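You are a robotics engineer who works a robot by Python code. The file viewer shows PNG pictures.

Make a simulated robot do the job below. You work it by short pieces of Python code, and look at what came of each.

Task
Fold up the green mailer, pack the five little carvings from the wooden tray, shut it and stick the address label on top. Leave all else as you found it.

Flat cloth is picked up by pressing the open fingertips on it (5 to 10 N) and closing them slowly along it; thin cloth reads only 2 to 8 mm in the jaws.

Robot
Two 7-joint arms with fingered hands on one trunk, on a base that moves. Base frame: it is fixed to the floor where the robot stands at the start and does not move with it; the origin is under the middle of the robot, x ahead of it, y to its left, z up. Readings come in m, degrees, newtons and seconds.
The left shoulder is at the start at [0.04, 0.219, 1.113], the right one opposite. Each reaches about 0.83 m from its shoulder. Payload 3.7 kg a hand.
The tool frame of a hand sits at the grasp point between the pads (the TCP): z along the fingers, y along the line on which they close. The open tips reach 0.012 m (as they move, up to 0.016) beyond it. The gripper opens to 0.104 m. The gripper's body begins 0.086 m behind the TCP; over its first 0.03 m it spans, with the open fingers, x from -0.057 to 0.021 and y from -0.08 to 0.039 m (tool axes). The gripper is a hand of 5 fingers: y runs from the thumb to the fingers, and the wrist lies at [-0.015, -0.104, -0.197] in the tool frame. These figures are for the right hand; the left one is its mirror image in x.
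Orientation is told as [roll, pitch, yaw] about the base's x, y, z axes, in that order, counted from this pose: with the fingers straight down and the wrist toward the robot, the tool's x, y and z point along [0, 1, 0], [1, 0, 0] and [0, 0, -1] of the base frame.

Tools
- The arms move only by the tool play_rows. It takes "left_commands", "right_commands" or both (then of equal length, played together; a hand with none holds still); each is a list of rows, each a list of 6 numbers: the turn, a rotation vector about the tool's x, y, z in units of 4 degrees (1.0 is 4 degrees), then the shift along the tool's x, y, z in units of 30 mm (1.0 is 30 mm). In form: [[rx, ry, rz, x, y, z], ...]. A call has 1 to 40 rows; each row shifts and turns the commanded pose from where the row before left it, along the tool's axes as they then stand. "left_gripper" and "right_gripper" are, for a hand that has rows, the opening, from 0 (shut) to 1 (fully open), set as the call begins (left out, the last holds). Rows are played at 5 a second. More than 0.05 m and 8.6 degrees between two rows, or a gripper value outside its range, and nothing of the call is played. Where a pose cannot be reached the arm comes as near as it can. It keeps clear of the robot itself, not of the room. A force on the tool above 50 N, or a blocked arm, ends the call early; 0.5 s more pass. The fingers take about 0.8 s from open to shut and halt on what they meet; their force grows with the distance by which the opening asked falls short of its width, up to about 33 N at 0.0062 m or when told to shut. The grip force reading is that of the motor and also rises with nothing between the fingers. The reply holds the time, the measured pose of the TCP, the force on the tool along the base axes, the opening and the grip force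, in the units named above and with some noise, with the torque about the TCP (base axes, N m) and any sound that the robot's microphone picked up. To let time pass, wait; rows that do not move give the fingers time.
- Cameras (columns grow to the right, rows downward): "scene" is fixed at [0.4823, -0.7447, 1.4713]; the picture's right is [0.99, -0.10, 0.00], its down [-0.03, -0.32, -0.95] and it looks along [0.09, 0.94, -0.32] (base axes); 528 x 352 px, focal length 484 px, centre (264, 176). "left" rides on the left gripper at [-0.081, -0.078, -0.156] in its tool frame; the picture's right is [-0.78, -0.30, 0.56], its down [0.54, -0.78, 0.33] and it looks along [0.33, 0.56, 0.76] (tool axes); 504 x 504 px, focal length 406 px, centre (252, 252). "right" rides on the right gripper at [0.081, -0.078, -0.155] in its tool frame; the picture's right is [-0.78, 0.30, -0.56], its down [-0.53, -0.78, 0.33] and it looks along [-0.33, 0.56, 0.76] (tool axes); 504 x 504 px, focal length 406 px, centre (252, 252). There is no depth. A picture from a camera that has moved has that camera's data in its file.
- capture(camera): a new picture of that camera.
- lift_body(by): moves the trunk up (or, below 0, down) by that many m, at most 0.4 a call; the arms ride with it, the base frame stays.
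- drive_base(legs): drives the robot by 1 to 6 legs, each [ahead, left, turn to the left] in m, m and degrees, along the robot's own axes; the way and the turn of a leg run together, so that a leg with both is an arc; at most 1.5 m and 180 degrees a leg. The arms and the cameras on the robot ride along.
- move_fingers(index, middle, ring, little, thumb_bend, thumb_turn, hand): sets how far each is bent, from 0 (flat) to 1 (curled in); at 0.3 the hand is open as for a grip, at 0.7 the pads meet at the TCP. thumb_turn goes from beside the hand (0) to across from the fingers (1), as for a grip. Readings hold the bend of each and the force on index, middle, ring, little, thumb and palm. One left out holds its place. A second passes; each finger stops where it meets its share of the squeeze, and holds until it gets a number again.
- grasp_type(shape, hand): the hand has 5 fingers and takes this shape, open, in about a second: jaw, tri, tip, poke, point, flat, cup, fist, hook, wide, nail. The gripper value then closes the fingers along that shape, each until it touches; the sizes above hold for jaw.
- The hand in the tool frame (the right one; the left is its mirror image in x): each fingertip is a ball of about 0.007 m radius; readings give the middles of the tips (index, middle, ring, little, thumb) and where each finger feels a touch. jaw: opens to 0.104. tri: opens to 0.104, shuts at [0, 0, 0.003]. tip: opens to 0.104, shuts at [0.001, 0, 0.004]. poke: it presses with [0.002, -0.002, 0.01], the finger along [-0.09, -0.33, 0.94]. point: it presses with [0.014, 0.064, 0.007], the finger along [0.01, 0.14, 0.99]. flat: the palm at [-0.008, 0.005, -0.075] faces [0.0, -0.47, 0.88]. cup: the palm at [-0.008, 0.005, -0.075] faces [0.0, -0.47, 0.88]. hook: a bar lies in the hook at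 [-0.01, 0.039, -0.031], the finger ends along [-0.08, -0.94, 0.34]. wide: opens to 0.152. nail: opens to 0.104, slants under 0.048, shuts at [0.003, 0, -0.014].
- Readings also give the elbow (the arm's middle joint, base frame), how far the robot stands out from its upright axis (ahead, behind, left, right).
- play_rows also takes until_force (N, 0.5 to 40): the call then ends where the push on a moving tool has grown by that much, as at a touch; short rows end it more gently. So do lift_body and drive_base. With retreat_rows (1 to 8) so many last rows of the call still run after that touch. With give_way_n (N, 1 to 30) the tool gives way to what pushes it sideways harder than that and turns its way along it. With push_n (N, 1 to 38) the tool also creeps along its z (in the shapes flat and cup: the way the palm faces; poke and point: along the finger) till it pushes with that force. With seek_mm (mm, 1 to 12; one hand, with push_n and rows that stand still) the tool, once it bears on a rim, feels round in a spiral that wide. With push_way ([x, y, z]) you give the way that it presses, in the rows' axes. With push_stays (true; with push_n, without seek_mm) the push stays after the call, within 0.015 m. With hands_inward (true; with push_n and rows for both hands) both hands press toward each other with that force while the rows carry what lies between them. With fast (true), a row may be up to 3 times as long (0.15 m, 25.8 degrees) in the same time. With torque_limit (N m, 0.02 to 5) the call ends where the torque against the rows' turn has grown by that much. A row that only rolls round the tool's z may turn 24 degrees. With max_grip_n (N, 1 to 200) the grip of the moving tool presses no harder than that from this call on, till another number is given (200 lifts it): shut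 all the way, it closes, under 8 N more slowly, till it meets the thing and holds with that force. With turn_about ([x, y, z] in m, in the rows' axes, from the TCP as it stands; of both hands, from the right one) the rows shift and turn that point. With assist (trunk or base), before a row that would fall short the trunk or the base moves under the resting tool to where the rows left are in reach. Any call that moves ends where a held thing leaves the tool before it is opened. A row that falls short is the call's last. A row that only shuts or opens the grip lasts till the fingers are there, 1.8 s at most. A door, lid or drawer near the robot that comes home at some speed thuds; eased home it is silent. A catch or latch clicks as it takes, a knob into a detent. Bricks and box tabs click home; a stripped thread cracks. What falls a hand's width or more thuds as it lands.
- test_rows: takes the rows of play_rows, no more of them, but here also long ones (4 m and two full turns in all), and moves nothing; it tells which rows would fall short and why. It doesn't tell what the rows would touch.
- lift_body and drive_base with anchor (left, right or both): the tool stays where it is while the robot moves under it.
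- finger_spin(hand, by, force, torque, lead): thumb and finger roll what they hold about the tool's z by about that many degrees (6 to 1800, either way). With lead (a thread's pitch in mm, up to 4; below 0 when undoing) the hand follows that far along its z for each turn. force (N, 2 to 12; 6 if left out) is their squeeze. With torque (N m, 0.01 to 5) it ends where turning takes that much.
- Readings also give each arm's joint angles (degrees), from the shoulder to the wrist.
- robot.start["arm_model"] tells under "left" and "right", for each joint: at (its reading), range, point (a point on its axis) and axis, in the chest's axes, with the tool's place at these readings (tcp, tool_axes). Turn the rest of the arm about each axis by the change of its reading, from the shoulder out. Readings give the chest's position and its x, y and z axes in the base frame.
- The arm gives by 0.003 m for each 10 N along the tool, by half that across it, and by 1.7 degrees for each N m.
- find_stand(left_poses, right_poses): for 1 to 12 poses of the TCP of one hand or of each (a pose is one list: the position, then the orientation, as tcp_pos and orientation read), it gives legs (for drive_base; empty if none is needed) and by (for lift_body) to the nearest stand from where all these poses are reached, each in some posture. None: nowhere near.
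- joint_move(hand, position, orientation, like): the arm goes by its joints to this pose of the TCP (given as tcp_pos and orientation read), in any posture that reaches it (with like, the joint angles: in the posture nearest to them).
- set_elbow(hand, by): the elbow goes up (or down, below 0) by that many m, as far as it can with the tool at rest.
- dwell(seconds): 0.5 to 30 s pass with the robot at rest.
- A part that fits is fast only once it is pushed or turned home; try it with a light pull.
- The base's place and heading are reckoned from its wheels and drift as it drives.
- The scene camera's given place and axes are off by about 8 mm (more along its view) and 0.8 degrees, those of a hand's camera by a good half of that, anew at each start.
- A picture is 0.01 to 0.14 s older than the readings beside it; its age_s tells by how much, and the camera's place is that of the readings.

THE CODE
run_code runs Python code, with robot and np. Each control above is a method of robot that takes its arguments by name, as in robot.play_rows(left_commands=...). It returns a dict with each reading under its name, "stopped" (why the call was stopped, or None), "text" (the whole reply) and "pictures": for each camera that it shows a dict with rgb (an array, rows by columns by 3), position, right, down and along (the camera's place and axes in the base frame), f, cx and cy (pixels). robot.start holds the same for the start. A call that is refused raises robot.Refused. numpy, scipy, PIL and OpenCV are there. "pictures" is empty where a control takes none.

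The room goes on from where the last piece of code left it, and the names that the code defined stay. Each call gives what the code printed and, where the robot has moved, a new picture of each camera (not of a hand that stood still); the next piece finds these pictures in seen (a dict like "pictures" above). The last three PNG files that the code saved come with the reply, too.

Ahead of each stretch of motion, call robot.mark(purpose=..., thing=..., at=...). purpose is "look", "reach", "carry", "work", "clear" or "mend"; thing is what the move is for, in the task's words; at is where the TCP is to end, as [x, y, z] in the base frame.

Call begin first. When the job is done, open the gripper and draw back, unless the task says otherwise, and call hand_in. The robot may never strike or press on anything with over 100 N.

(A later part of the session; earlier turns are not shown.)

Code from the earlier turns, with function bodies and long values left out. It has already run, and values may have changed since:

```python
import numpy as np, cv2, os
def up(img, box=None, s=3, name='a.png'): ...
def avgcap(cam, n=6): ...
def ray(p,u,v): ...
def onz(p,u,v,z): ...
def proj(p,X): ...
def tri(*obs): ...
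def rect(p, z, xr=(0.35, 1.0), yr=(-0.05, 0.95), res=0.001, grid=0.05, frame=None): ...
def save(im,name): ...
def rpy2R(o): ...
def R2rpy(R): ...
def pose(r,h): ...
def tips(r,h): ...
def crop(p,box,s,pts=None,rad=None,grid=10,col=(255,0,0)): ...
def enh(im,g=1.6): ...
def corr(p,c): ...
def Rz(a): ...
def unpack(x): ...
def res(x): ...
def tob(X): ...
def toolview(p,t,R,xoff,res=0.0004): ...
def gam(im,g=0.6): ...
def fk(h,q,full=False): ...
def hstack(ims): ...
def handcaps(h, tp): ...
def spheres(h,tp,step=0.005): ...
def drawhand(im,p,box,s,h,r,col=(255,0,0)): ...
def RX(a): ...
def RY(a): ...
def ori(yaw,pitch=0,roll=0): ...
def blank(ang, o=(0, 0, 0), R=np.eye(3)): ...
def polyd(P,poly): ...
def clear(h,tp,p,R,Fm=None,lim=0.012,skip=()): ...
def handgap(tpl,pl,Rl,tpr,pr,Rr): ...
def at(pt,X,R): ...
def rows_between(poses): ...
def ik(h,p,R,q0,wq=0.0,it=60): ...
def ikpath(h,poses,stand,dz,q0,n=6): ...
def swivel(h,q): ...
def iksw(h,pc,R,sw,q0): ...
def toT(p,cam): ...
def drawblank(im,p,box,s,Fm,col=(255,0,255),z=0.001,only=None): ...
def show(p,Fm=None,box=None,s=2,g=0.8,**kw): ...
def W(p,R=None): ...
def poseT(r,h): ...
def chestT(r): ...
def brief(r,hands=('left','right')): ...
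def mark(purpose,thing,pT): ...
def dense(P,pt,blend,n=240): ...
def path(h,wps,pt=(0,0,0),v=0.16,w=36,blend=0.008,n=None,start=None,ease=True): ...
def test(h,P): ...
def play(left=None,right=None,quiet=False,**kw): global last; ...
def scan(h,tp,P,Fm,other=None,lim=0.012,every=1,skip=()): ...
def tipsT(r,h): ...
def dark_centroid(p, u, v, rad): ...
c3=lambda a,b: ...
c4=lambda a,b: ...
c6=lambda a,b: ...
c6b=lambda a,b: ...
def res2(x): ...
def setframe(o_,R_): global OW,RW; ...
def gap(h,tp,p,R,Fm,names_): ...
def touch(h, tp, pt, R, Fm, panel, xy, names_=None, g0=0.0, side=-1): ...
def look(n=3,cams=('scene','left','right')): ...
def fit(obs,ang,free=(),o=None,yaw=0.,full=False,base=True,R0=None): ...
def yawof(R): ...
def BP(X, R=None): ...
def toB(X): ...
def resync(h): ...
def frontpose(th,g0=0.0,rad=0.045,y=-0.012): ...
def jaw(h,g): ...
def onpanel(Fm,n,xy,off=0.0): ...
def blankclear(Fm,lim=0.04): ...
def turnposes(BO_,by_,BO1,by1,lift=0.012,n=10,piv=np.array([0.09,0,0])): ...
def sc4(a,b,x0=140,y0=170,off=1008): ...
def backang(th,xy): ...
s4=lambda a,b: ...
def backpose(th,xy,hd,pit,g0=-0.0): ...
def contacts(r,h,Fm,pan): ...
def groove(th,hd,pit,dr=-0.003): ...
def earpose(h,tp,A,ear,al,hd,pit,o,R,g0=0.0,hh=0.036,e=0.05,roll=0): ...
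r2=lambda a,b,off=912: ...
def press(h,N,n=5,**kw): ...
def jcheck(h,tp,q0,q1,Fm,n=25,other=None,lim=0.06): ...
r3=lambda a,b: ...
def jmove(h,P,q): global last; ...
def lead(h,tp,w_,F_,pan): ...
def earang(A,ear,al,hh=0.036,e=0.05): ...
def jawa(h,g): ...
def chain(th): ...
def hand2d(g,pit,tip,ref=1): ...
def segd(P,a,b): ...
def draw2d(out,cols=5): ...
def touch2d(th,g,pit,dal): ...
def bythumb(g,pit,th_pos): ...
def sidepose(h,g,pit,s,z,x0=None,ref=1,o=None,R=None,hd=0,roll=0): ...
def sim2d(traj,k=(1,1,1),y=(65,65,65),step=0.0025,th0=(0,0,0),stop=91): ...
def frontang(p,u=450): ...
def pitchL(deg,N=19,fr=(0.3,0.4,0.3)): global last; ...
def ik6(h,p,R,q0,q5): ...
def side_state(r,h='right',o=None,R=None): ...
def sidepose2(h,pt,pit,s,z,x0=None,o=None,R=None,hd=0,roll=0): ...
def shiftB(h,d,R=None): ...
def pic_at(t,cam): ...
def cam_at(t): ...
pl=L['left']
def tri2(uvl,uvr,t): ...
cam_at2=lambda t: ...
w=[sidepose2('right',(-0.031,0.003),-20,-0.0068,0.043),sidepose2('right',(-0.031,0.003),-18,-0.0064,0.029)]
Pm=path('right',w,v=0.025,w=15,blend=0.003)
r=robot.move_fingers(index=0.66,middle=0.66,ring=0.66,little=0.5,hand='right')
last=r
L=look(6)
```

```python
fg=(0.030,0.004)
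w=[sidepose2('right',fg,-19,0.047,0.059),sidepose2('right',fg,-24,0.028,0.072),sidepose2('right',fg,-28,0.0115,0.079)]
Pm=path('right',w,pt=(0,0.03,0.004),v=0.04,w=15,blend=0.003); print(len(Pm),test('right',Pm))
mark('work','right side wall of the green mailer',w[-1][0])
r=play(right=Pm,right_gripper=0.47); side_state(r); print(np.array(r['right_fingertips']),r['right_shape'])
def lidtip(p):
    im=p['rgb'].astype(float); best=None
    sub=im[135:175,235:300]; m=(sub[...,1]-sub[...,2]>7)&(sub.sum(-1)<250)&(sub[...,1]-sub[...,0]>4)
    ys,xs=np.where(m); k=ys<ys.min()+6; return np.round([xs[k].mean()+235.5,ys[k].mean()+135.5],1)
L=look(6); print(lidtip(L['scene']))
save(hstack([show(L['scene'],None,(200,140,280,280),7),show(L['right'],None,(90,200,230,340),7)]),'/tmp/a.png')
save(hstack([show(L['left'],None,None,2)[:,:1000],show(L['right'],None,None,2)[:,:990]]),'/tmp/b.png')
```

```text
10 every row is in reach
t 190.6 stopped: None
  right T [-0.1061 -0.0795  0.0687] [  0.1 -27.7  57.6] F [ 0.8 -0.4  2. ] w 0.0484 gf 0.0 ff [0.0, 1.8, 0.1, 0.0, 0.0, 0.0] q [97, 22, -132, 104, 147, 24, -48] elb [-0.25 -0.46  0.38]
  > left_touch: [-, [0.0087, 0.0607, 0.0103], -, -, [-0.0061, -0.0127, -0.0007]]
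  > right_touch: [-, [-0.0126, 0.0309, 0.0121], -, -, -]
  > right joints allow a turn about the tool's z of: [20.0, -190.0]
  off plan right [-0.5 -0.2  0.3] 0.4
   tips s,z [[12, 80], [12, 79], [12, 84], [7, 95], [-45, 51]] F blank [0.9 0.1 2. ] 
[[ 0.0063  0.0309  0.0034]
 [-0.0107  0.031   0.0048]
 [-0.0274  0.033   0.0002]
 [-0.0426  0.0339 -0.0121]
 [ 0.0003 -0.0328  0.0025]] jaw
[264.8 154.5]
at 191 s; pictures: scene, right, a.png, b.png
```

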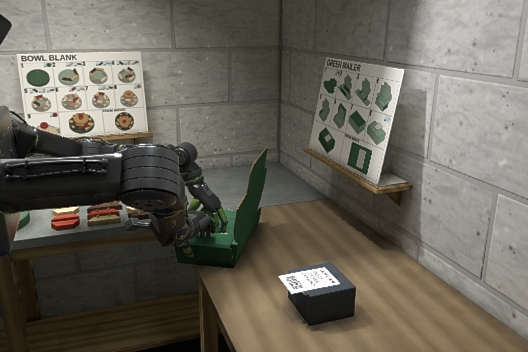

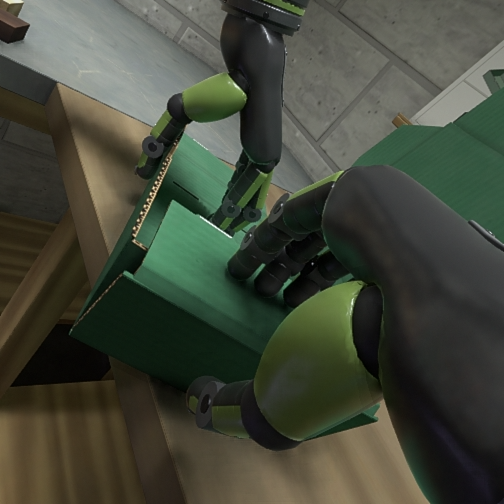

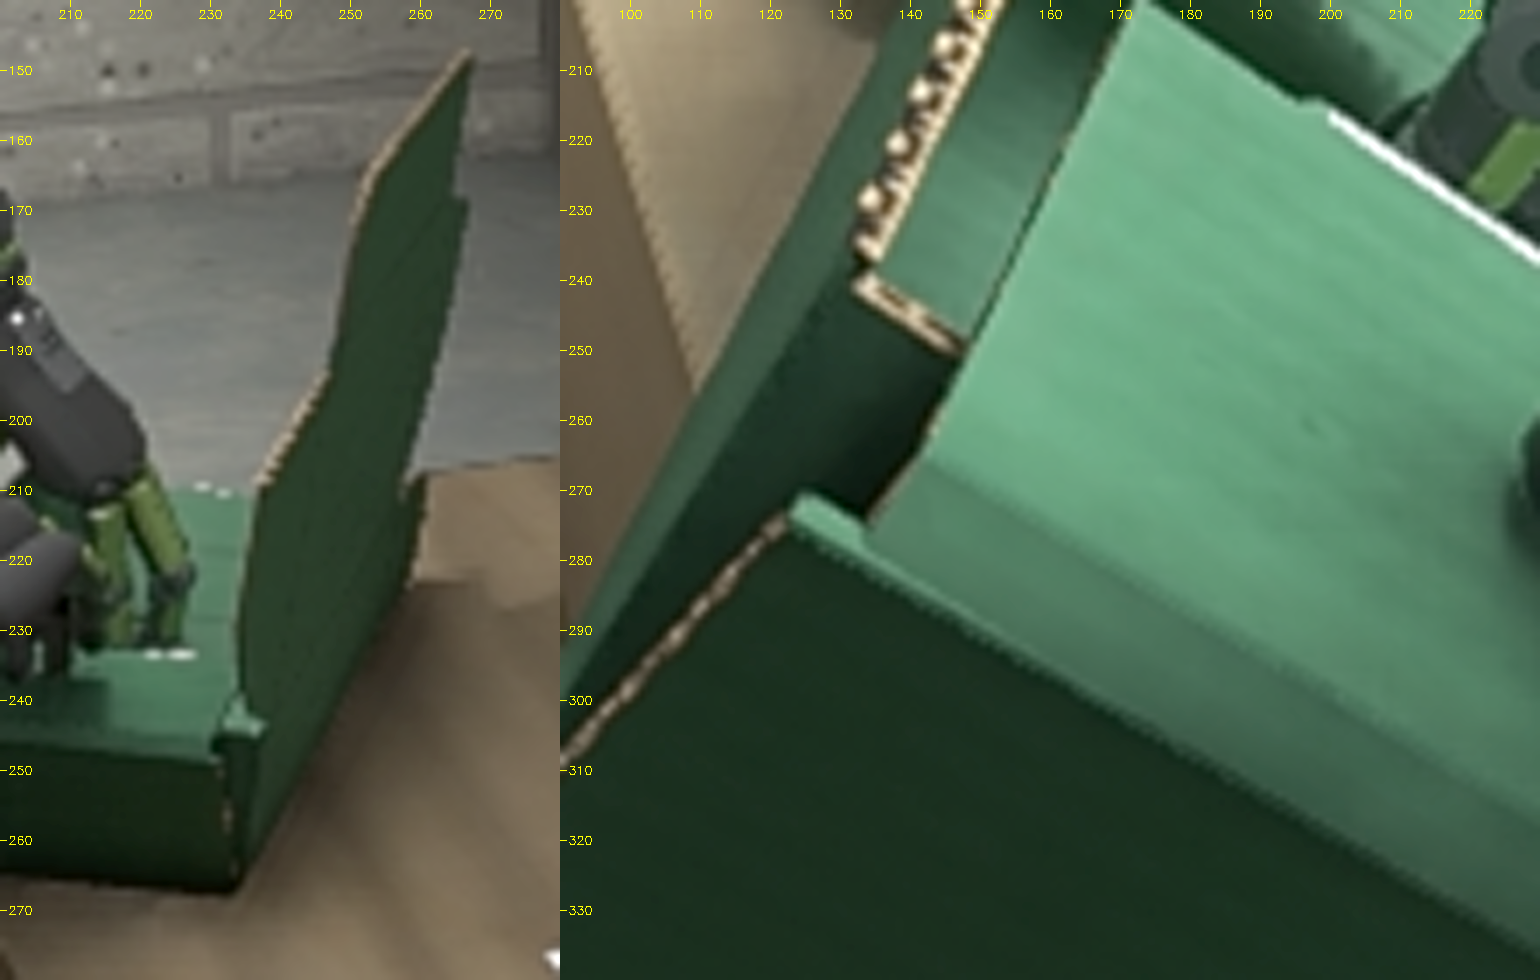

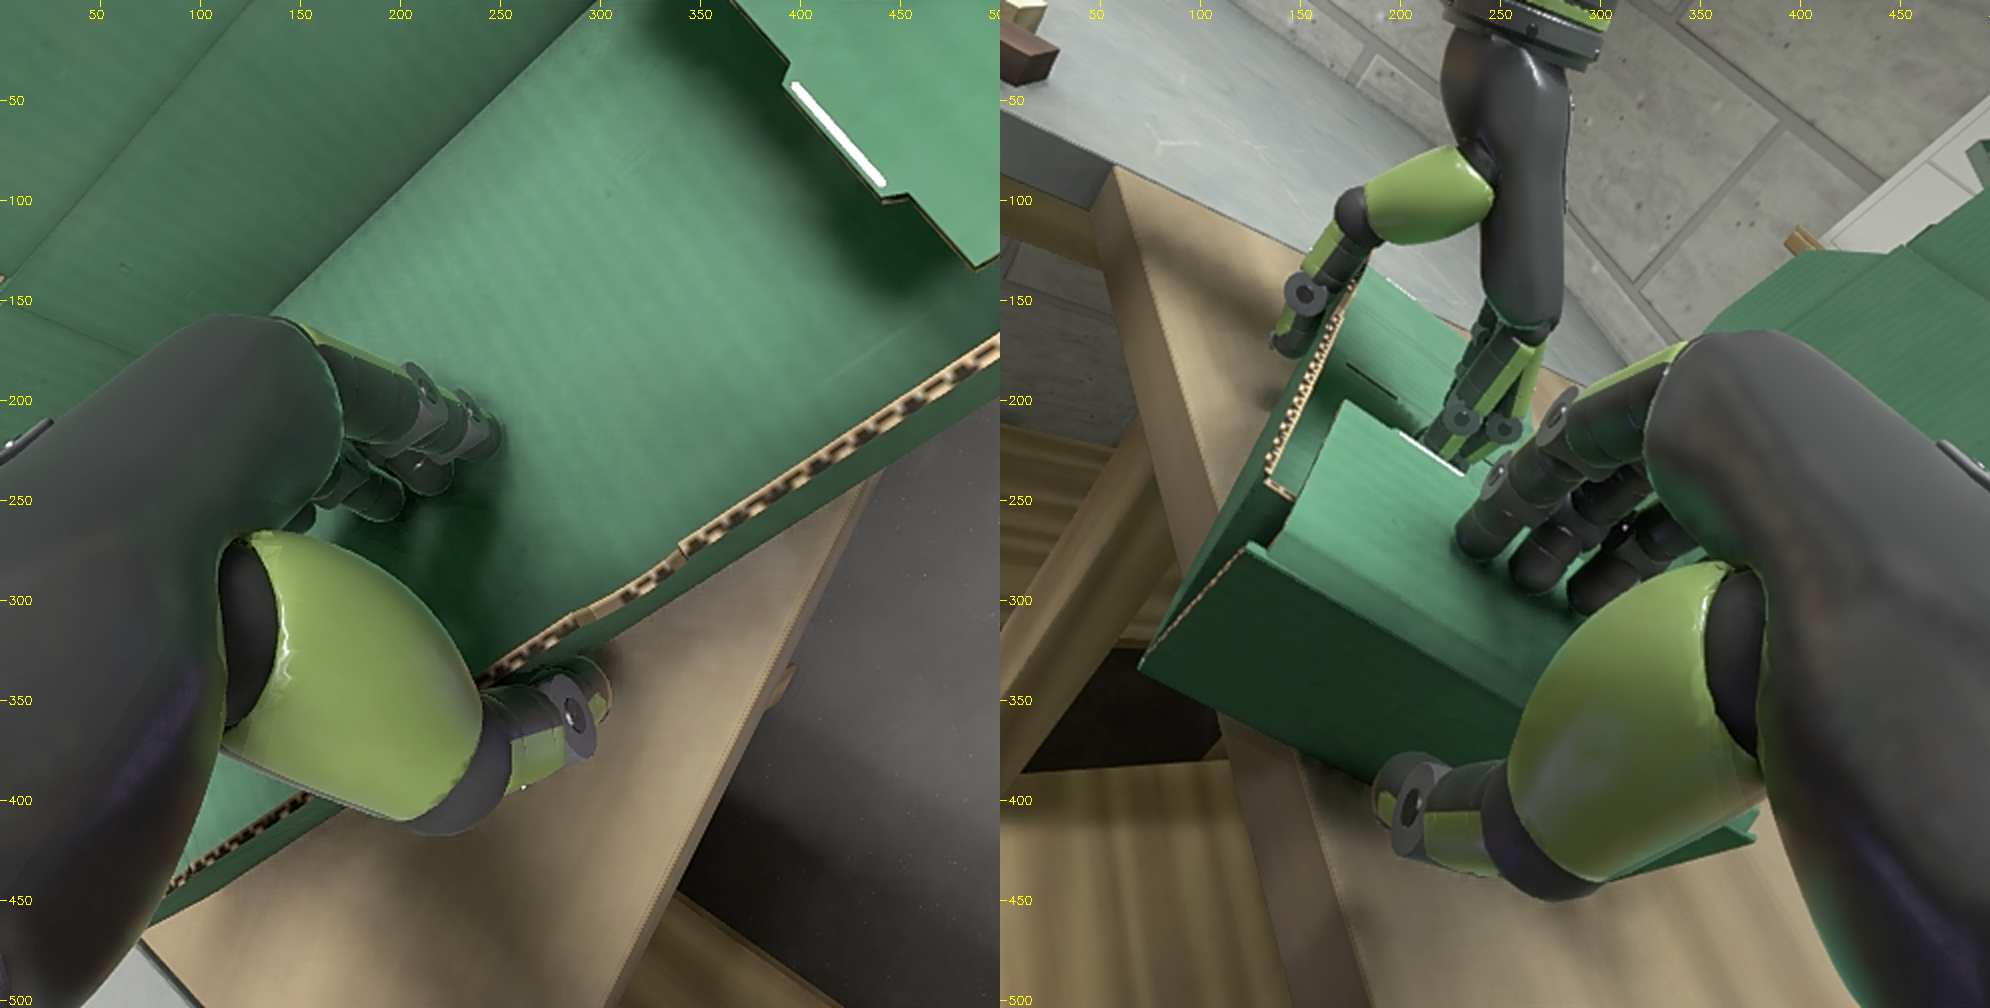

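```python
fg=(0.031,0.004); thb=(-0.0328,0.0025)
w=[sidepose2('right',fg,-28,0.020,0.084),sidepose2('right',fg,-27,0.040,0.081),sidepose2('right',thb,-21,-0.0062,0.052)]
Pm=path('right',w,pt=(0,0.03,0.004),v=0.045,w=15,blend=0.003); print(len(Pm),test('right',Pm))
mark('mend','right side wall of the green mailer',w[-1][0])
r=play(right=Pm); side_state(r)
L=look(6); print(lidtip(L['scene']))
save(hstack([show(L['scene'],None,(200,140,280,280),7),show(L['right'],None,(70,230,170,330),10)]),'/tmp/a.png')
save(hstack([show(L['left'],None,None,2)[:,:1000],show(L['right'],None,None,2)[:,:990]]),'/tmp/b.png')
```

```text
9 every row is in reach
t 192.7 stopped: None
  right T [-0.0836 -0.0455  0.0659] [ -0.1 -20.7  58. ] F [-1.2 -1.6  2.1] w 0.0497 gf 0.0 ff [0.0, 0.4, 0.0, 0.0, 2.6, 0.0] q [102, 10, -136, 94, 158, 17, -45] elb [-0.24 -0.4   0.41]
  > left_touch: [-, [0.0088, 0.0614, 0.0103], -, -, [-0.0063, -0.0121, -0.0012]]
  > right_touch: [-, [-0.013, 0.0306, 0.0117], -, -, [-0.001, -0.0279, 0.0059]]
  > right joints allow a turn about the tool's z of: [10.0, -160.0]
  off plan right [ 0.6 -0.4 -0.2] 0.3
   tips s,z [[54, 74], [55, 73], [54, 77], [51, 89], [-8, 51]] F blank [-0.2 -2.1  2.1] 
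[267.9 155.4]
at 193 s; pictures: scene, right, a.png, b.png
```

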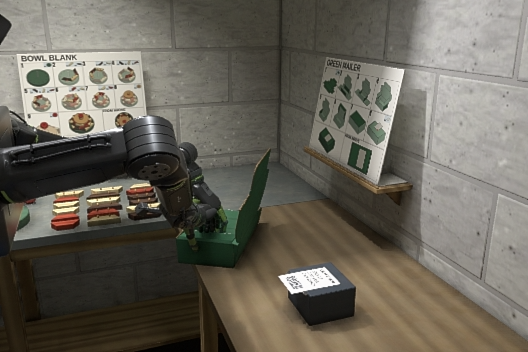

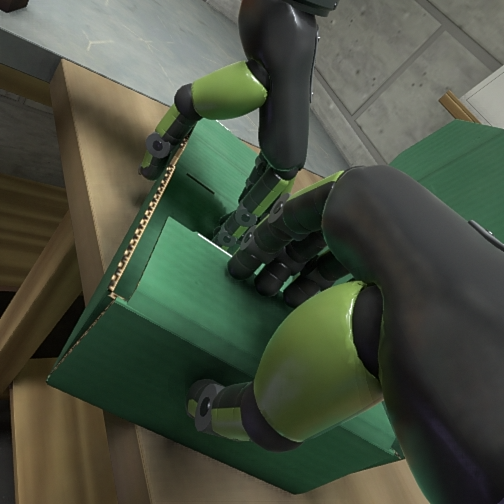

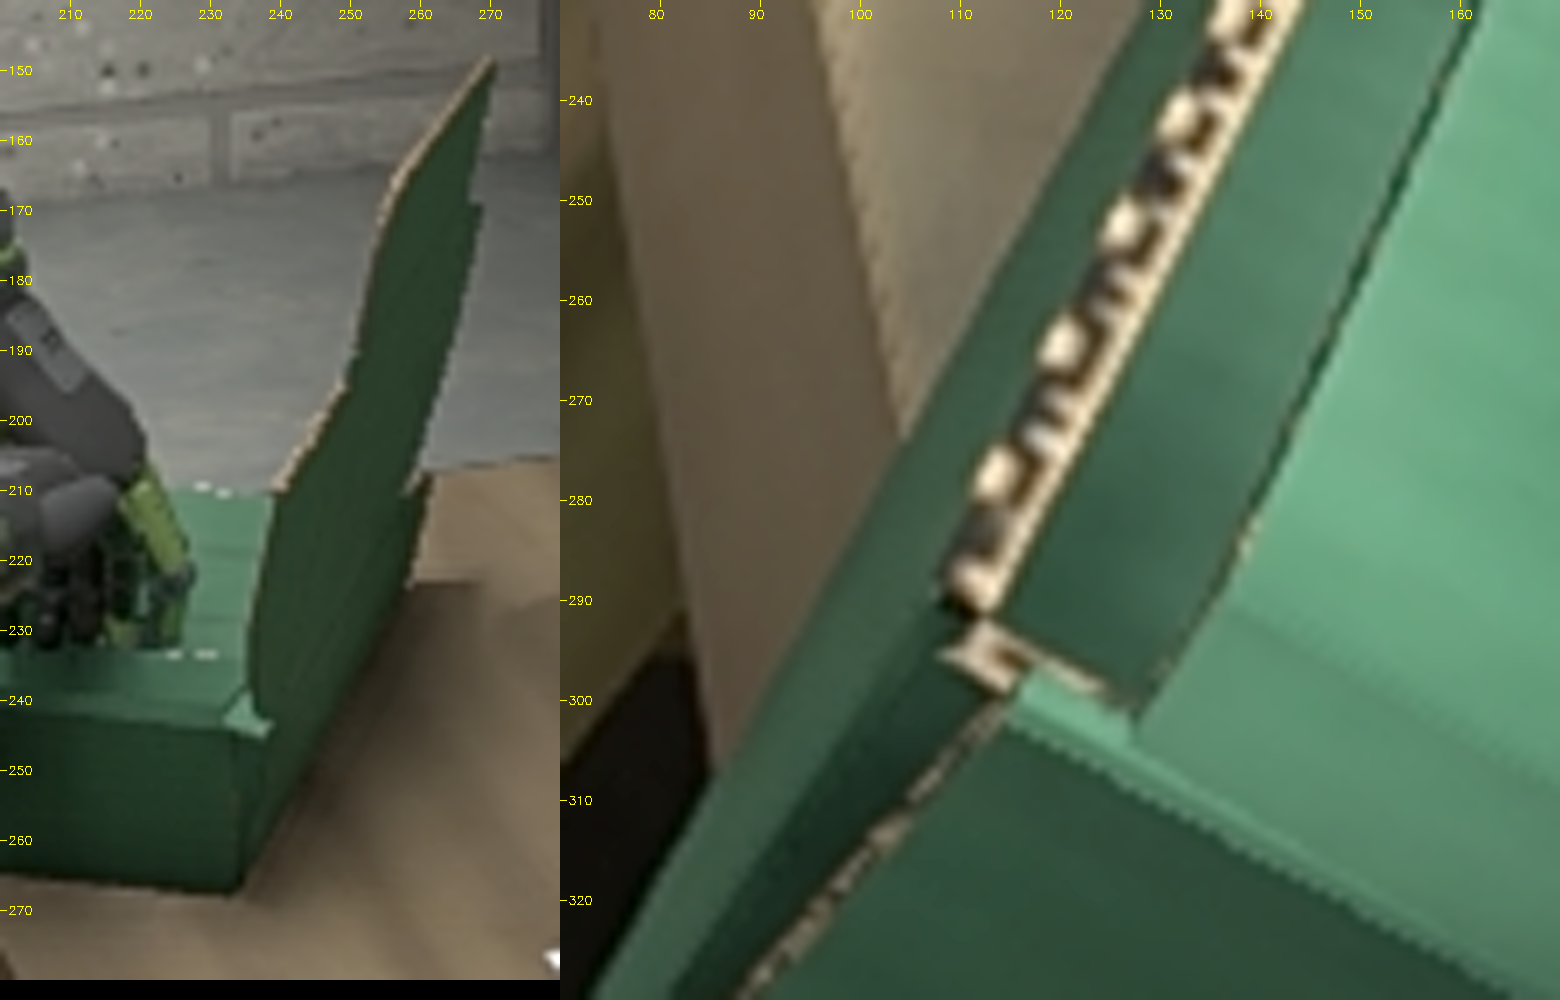

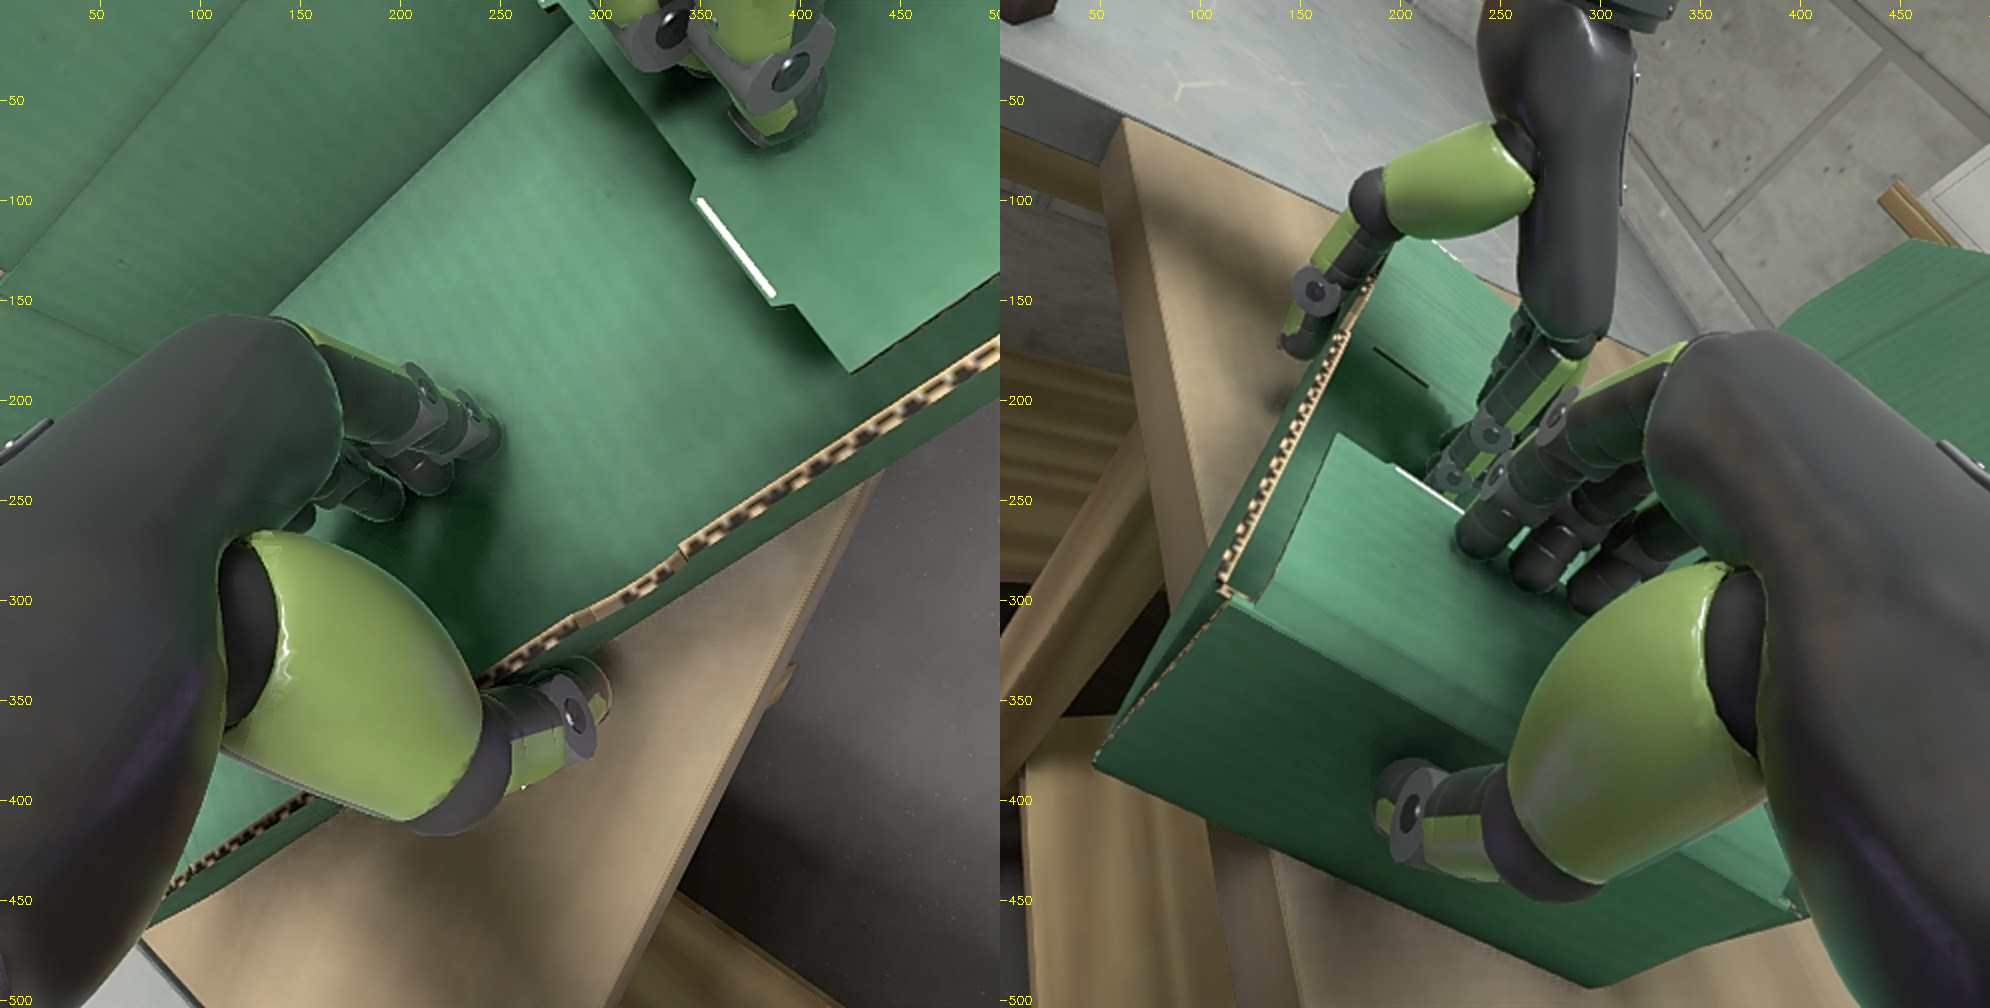

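```python
w=[sidepose2('right',thb,-19,-0.0050,0.046),sidepose2('right',thb,-16,-0.0040,0.033)]
Pm=path('right',w,v=0.03,w=15,blend=0.003); print(len(Pm),test('right',Pm))
mark('work','right side wall of the green mailer',w[-1][0])
r=play(right=Pm); side_state(r)
La=look(4)
r=robot.move_fingers(index=0.74,middle=0.74,ring=0.74,little=0.5,hand='right'); last=r; brief(r,('right',)); side_state(r); print(np.array(r['right_fingertips']),r['right_bend'])
L=look(6); print(lidtip(La['scene']),lidtip(L['scene']))
save(hstack([show(La['right'],None,(95,215,195,315),9),show(L['right'],None,(95,215,195,315),9)]),'/tmp/a.png')
save(hstack([show(L['left'],None,None,2)[:,:1000],show(L['right'],None,None,2)[:,:990]]),'/tmp/b.png')
```

```text
7 every row is in reach
t 194.4 stopped: None
  right T [-0.0818 -0.045   0.0485] [  0.  -15.8  57.7] F [-4.7 -5.5  6.3] w 0.0503 gf 0.1 ff [0.9, 1.8, 0.0, 0.0, 7.0, 0.0] q [103, 4, -139, 91, 162, 14, -44] elb [-0.23 -0.37  0.42]
  > left_touch: [-, [0.0095, 0.0611, 0.0099], -, -, [-0.0062, -0.0118, -0.0002]]
  > right_touch: [[0.0063, 0.0274, 0.0087], [-0.0142, 0.0301, 0.0118], -, -, [0.0, -0.029, 0.0047]]
  > right joints allow a turn about the tool's z of: [10.0, -110.0]
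  off plan right [ 0.6 -2.7  4.1] 0.3
   tips s,z [[56, 54], [56, 53], [57, 57], [54, 69], [-7, 37]] F blank [-1.  -7.2  6.3] 
t 195.4 stopped: None
  right T [-0.0804 -0.0412  0.0498] [ -0.4 -16.   58.3] F [-0.1  0.9 10.1] w 0.0402 gf 11.4 ff [3.6, 0.0, 8.1, 0.0, 10.4, 0.0] q [103, 4, -139, 90, 162, 14, -44] elb [-0.23 -0.37  0.42]
  > left_mean force: [0.93, -0.52, 18.7]
  > left_touch: [-, [0.0095, 0.0612, 0.0103], -, -, [-0.0058, -0.0119, -0.0015]]
  > right_mean force: [-1.2, -2.97, 7.59]
  > right_touch: [[0.0097, 0.0112, 0.007], -, [-0.0323, 0.0094, 0.0042], -, [0.0004, -0.0352, 0.005]]
   tips s,z [[44, 51], [49, 50], [39, 56], [59, 71], [-9, 36]] F blank [-0.6  0.8 10.1] 
[[ 0.009   0.0146  0.0033]
 [-0.011   0.0195  0.0056]
 [-0.0297  0.0119 -0.0033]
 [-0.0425  0.0345 -0.0116]
 [-0.0002 -0.0403  0.0033]] [0.65, 0.6, 0.69, 0.5, 0.47, 1.0]
[267.7 154.4] [267.2 154.7]
at 195 s; pictures: scene, right, a.png, b.png
```

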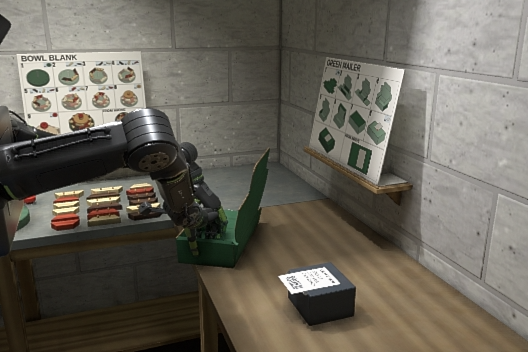

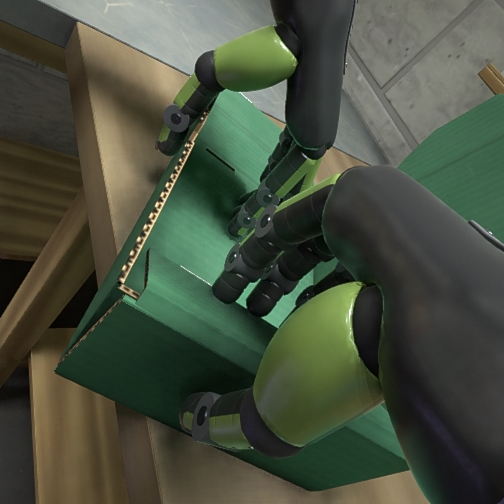

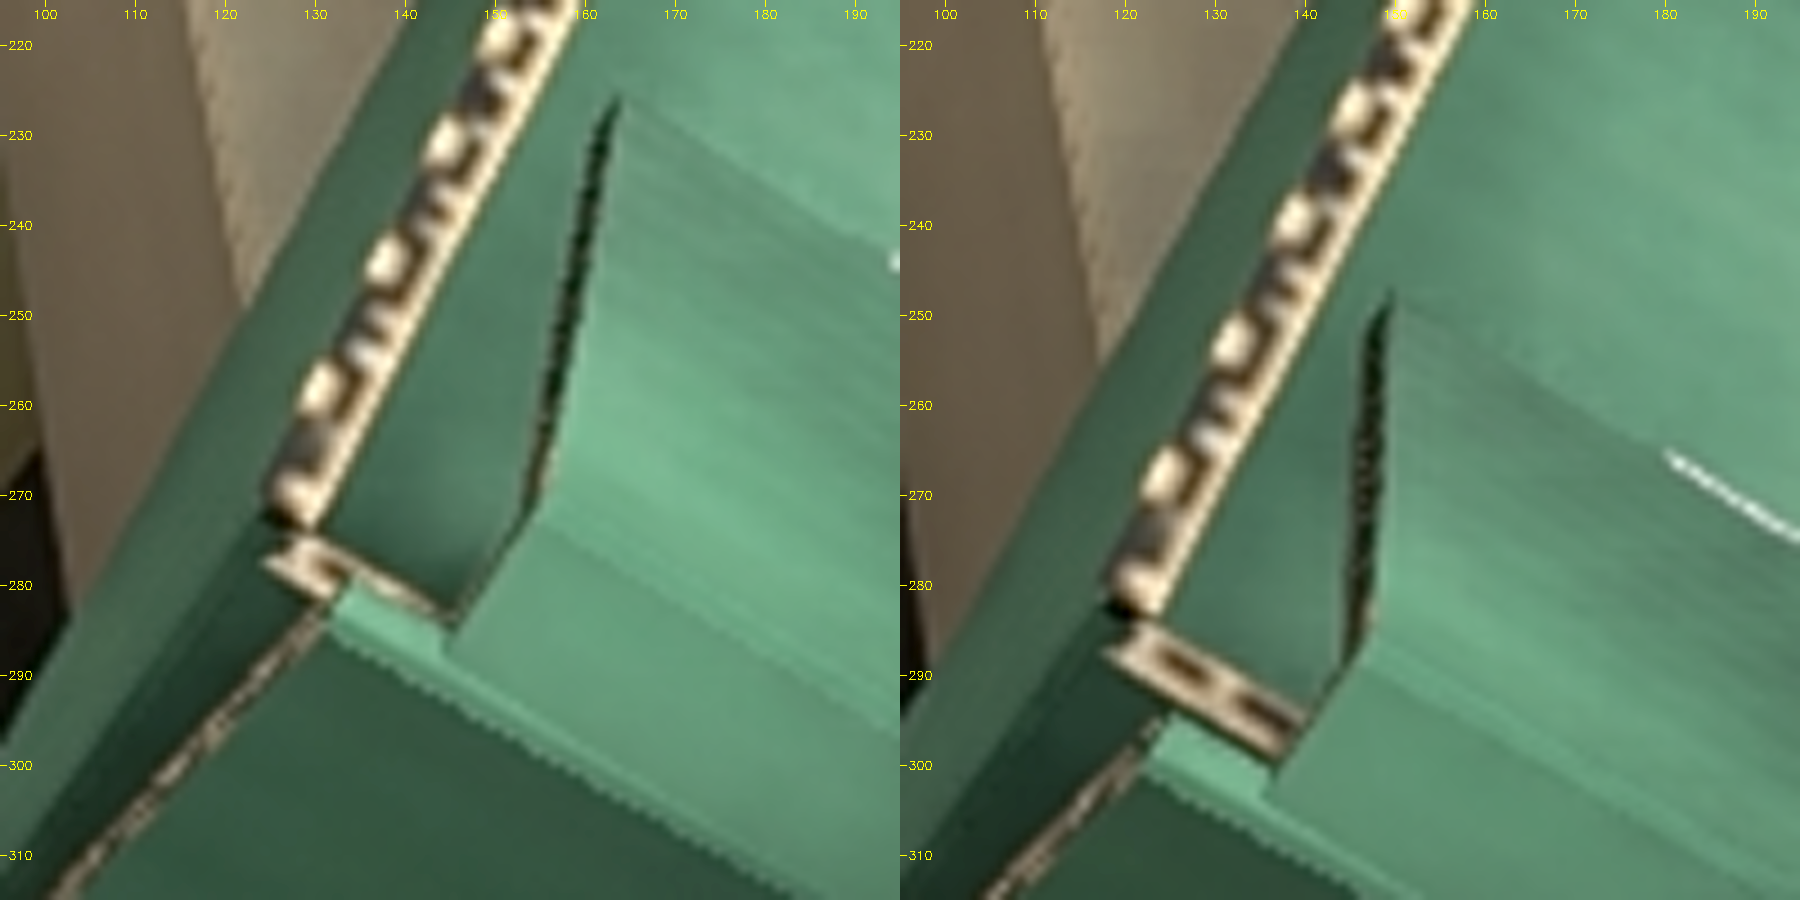

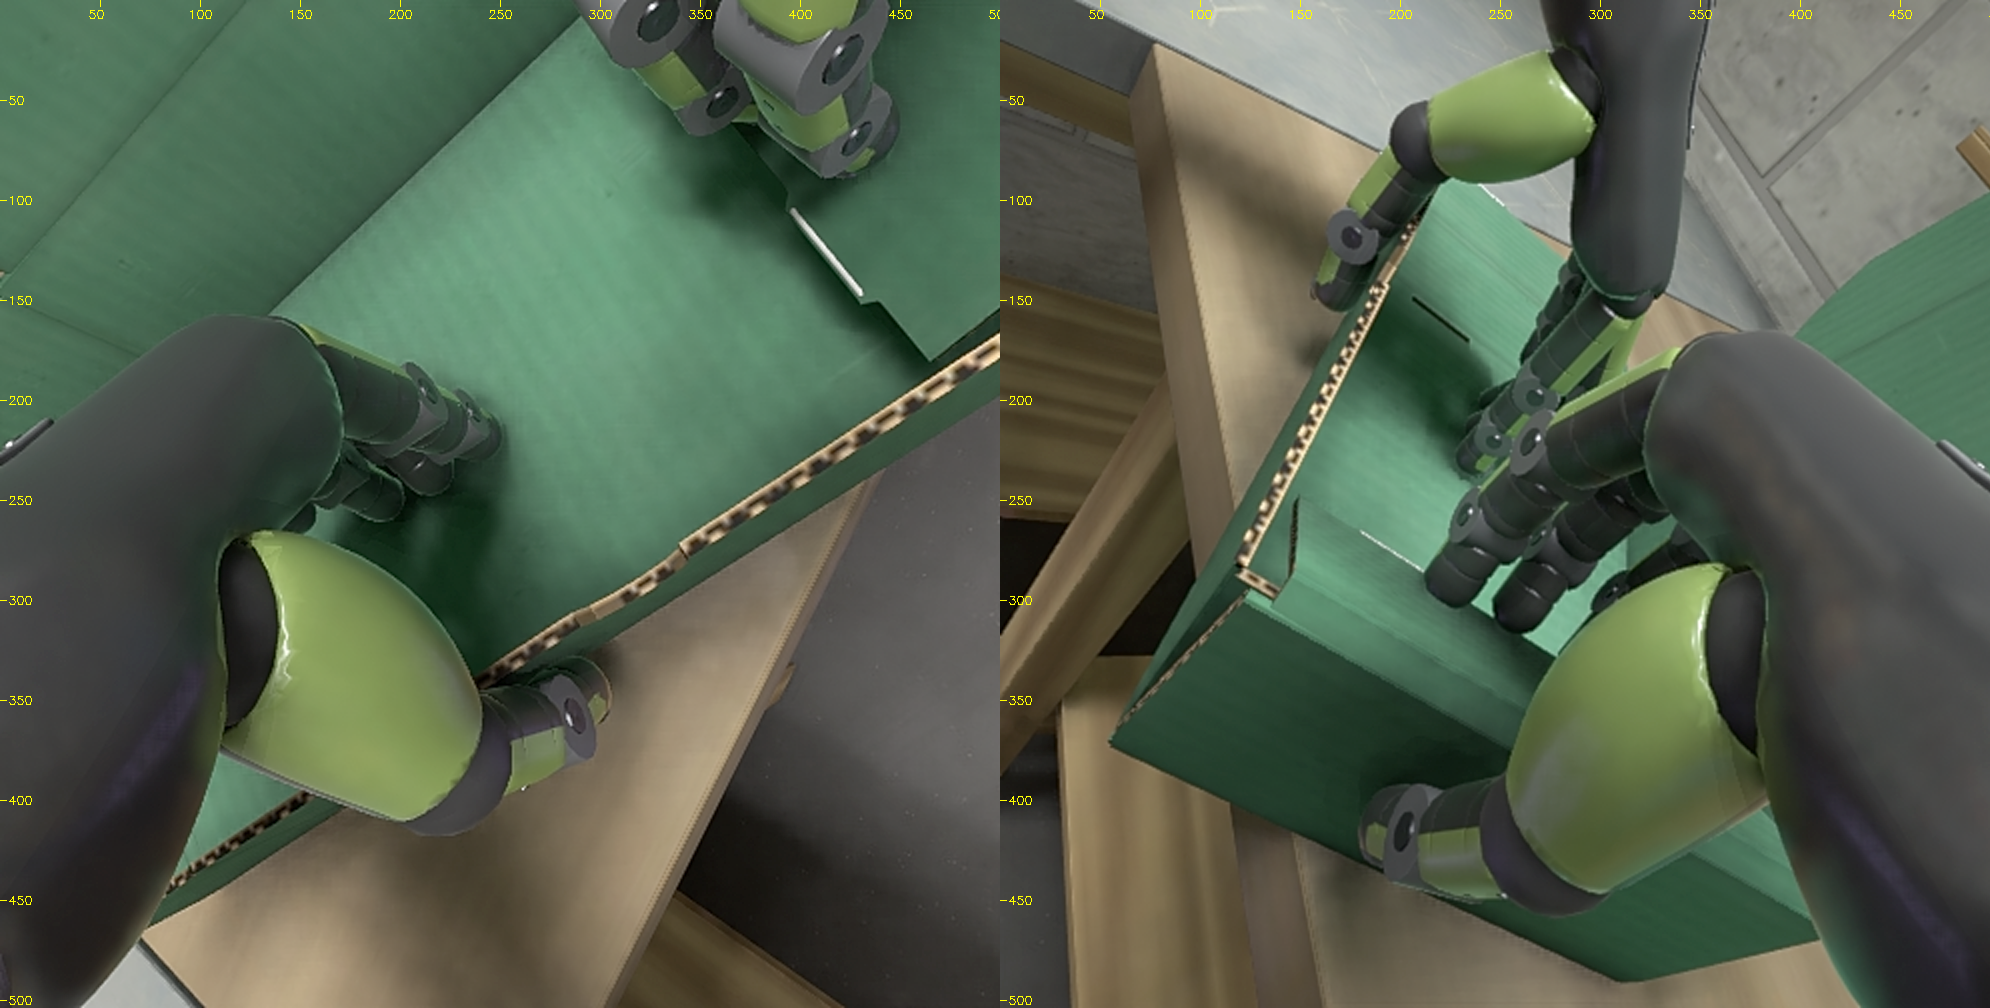

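```python
fg=(0.031,0.004)
w=[sidepose2('right',fg,-19,0.049,0.064),sidepose2('right',fg,-24,0.029,0.076),sidepose2('right',fg,-26,0.0125,0.080),sidepose2('right',fg,-26,0.0125,0.070)]
Pm=path('right',w,pt=(0,0.03,0.004),v=0.04,w=15,blend=0.003); print(len(Pm),test('right',Pm))
mark('mend','right side wall of the green mailer',w[-1][0])
r=play(right=Pm,right_gripper=0.48); side_state(r)
L=look(6); print(lidtip(L['scene']))
save(hstack([show(L['scene'],None,(200,140,280,280),7),show(L['right'],None,(90,190,230,330),7)]),'/tmp/a.png')
save(hstack([show(L['left'],None,None,2)[:,:1000],show(L['right'],None,None,2)[:,:990]]),'/tmp/b.png')
```

```text
12 every row is in reach
t 198.0 stopped: None
  right T [-0.1052 -0.0762  0.0693] [ -0.7 -27.   58.4] F [ 1.   4.9 15. ] w 0.0423 gf 0.1 ff [7.1, 1.9, 6.2, 0.0, 0.0, 0.0] q [99, 20, -133, 103, 148, 24, -46] elb [-0.24 -0.45  0.39]
  > left_touch: [-, [0.0092, 0.061, 0.0101], -, -, [-0.006, -0.0114, -0.0008]]
  > right_touch: [[0.0125, 0.0229, 0.01], [-0.012, 0.0256, 0.0127], [-0.0328, 0.0159, 0.0037], -, -]
  > right joints allow a turn about the tool's z of: [20.0, -190.0]
  off plan right [0.5 3.3 9.3] 1.2
   tips s,z [[8, 76], [12, 77], [0, 80], [11, 96], [-45, 51]] F blank [-1.7  4.7 15. ] 
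[266.6 154.4]
at 199 s; pictures: scene, right, a.png, b.png
```

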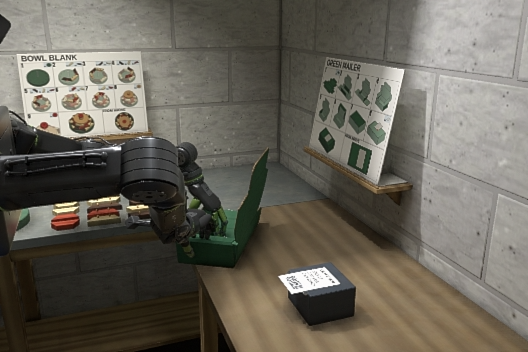

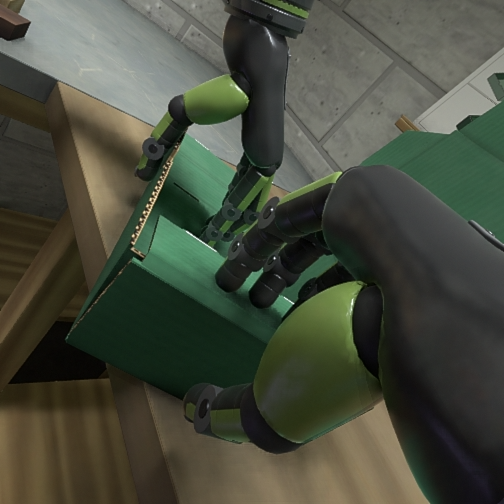

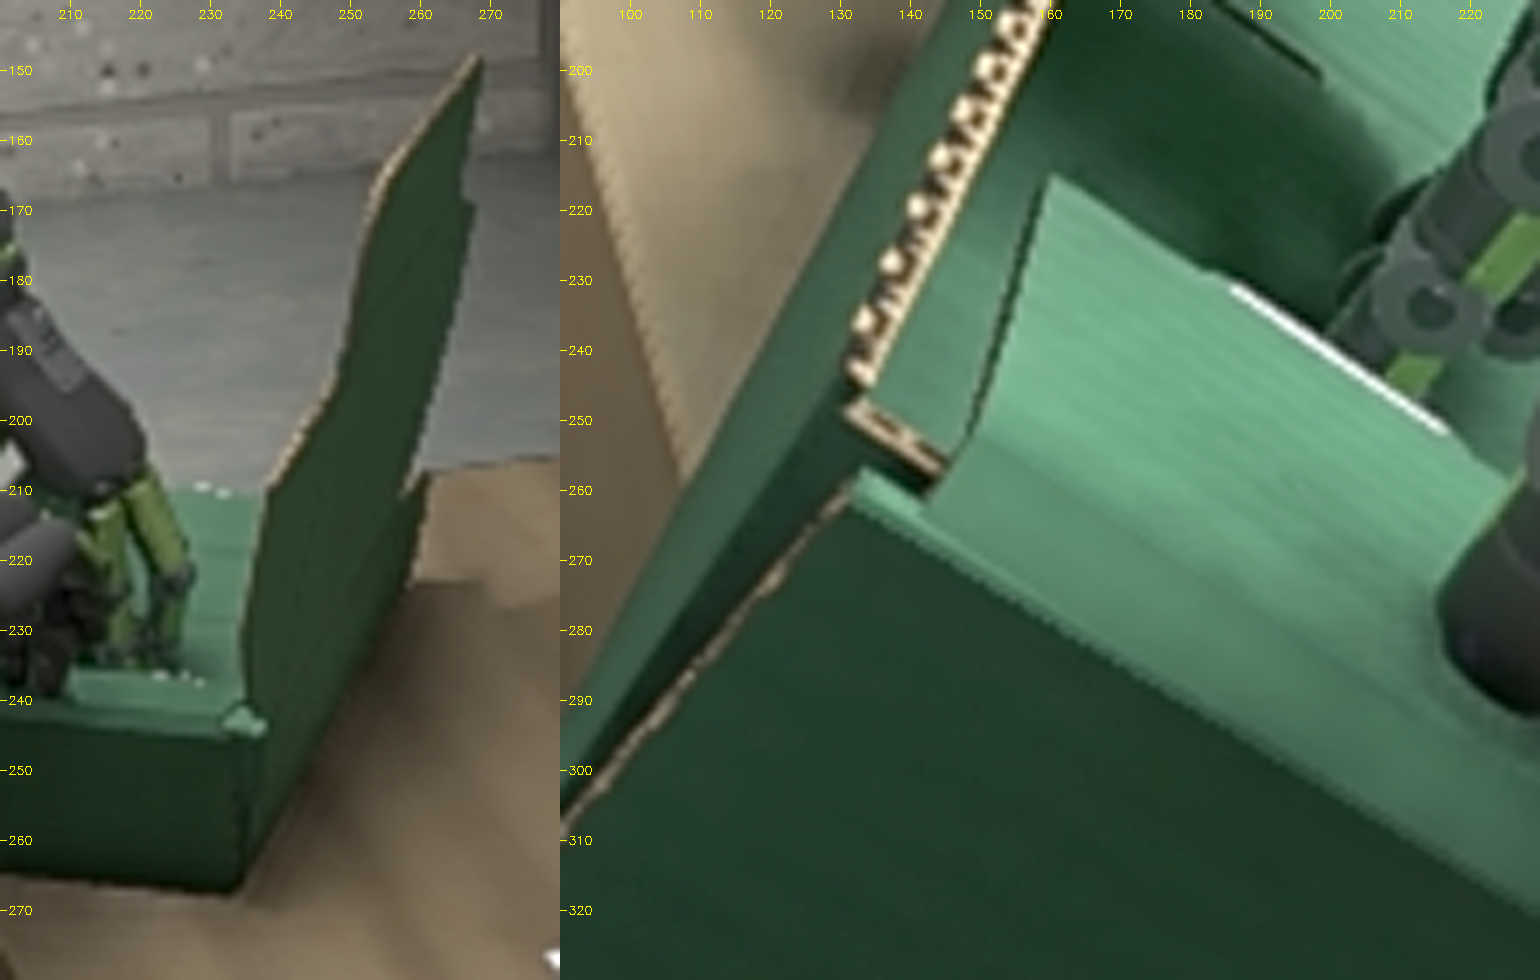

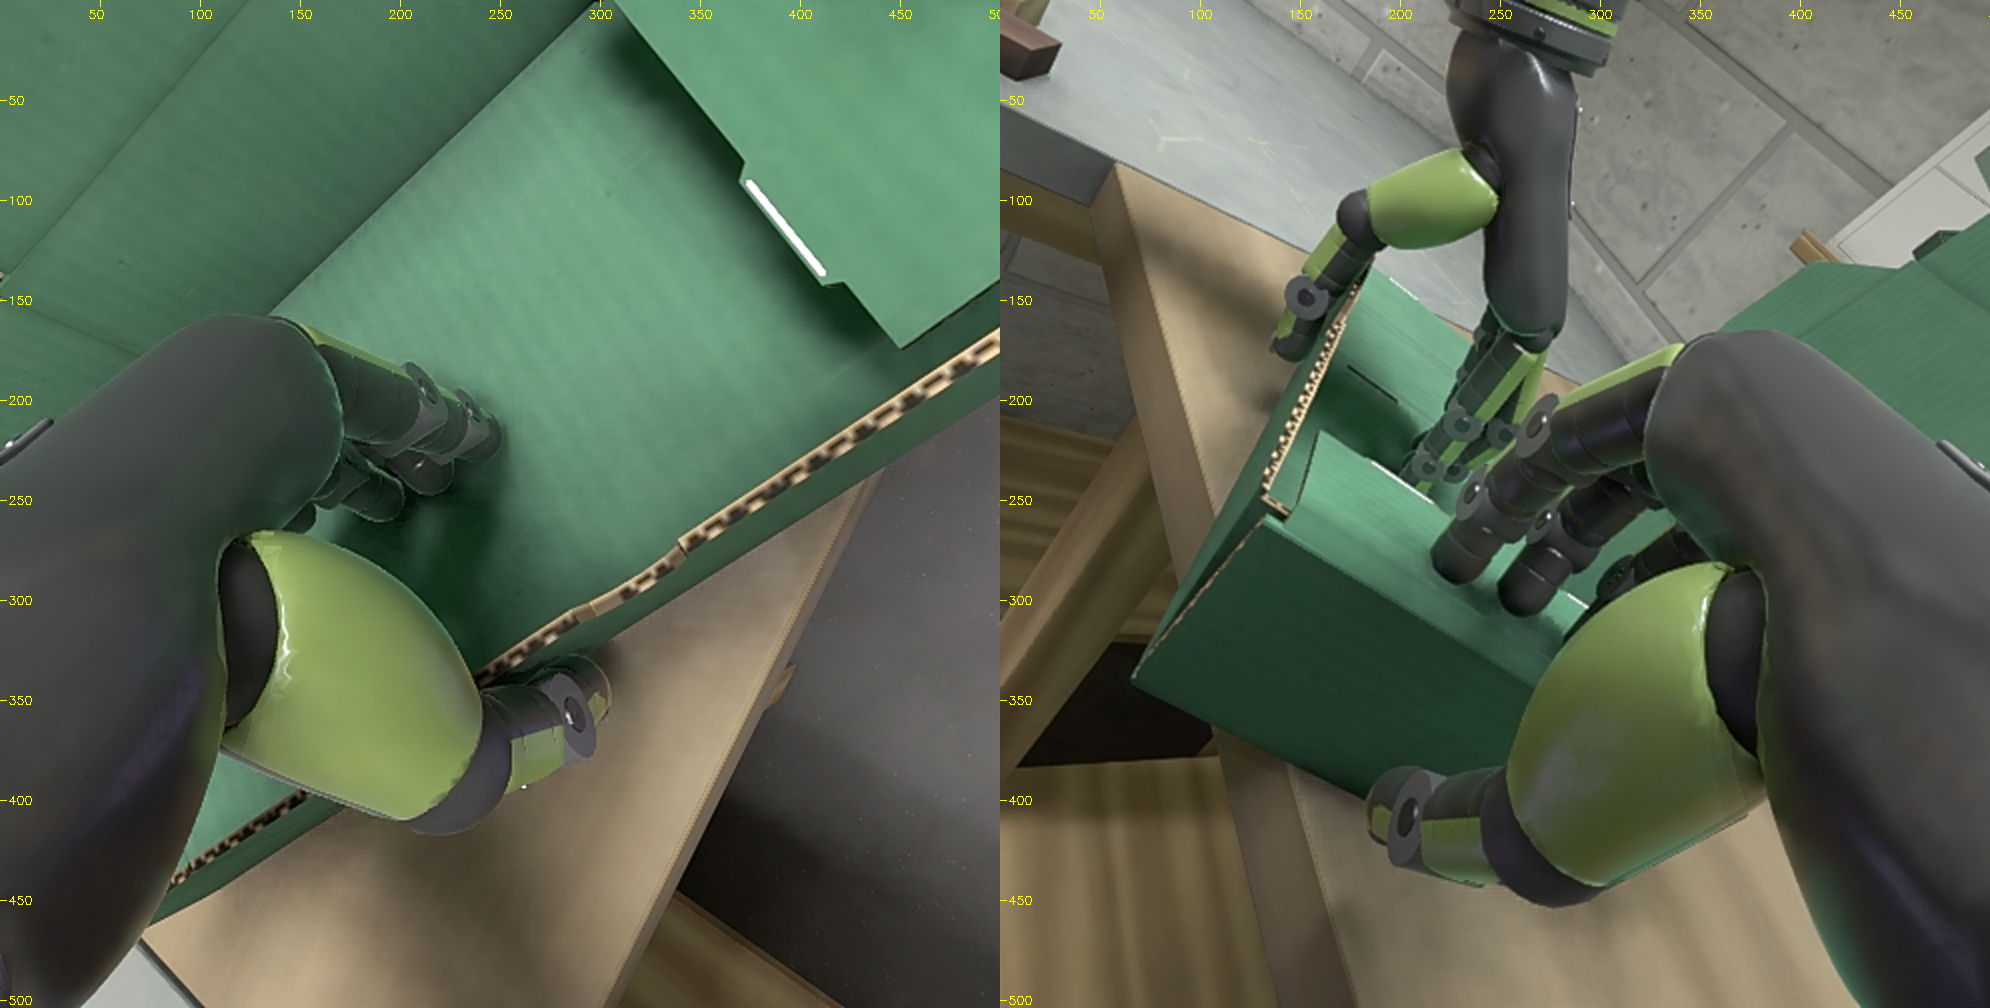

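```python
t=shiftB('right',(0,0.002,-0.011)); Pm=path('right',[t],n=4)+[t]*2
mark('work','right side wall of the green mailer',t[0])
r=play(right=Pm); side_state(r); print(np.array(r['right_fingertips']))
L=look(6); print(lidtip(L['scene']))
save(hstack([show(L['scene'],None,(200,140,280,280),7),show(L['right'],None,(90,190,230,330),7)]),'/tmp/a.png')
```

```text
t 201.2 stopped: None
  right T [-0.1033 -0.0745  0.0679] [ -0.8 -28.1  58.4] F [ 1.5  4.6 28.6] w 0.0403 gf 0.0 ff [19.6, 0.4, 8.6, 0.1, 0.1, 0.0] q [97, 20, -132, 102, 146, 25, -46] elb [-0.25 -0.45  0.38]
  > left_mean force: [1.51, -0.34, 17.81]
  > left_touch: [-, [0.009, 0.0622, 0.0104], -, -, [-0.0062, -0.0116, -0.0016]]
  > right_mean force: [-0.89, 4.8, 30.09]
  > right_touch: [[0.0124, 0.0197, 0.0092], [-0.0114, 0.0186, 0.0089], [-0.0333, 0.0149, 0.0041], -, -]
  > right joints allow a turn about the tool's z of: [20.0, -180.0]
  off plan right [ 1.4  3.4 18.9] 2.2
   tips s,z [[9, 75], [12, 75], [2, 79], [13, 95], [-42, 49]] F blank [-1.2  4.7 28.6] 
[[ 0.0102  0.0214  0.0029]
 [-0.0107  0.0241  0.0049]
 [-0.0292  0.0174 -0.0032]
 [-0.0439  0.0343 -0.0115]
 [ 0.0002 -0.0358  0.0024]]
[265.9 154.4]
at 203 s; pictures: scene, a.png
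```

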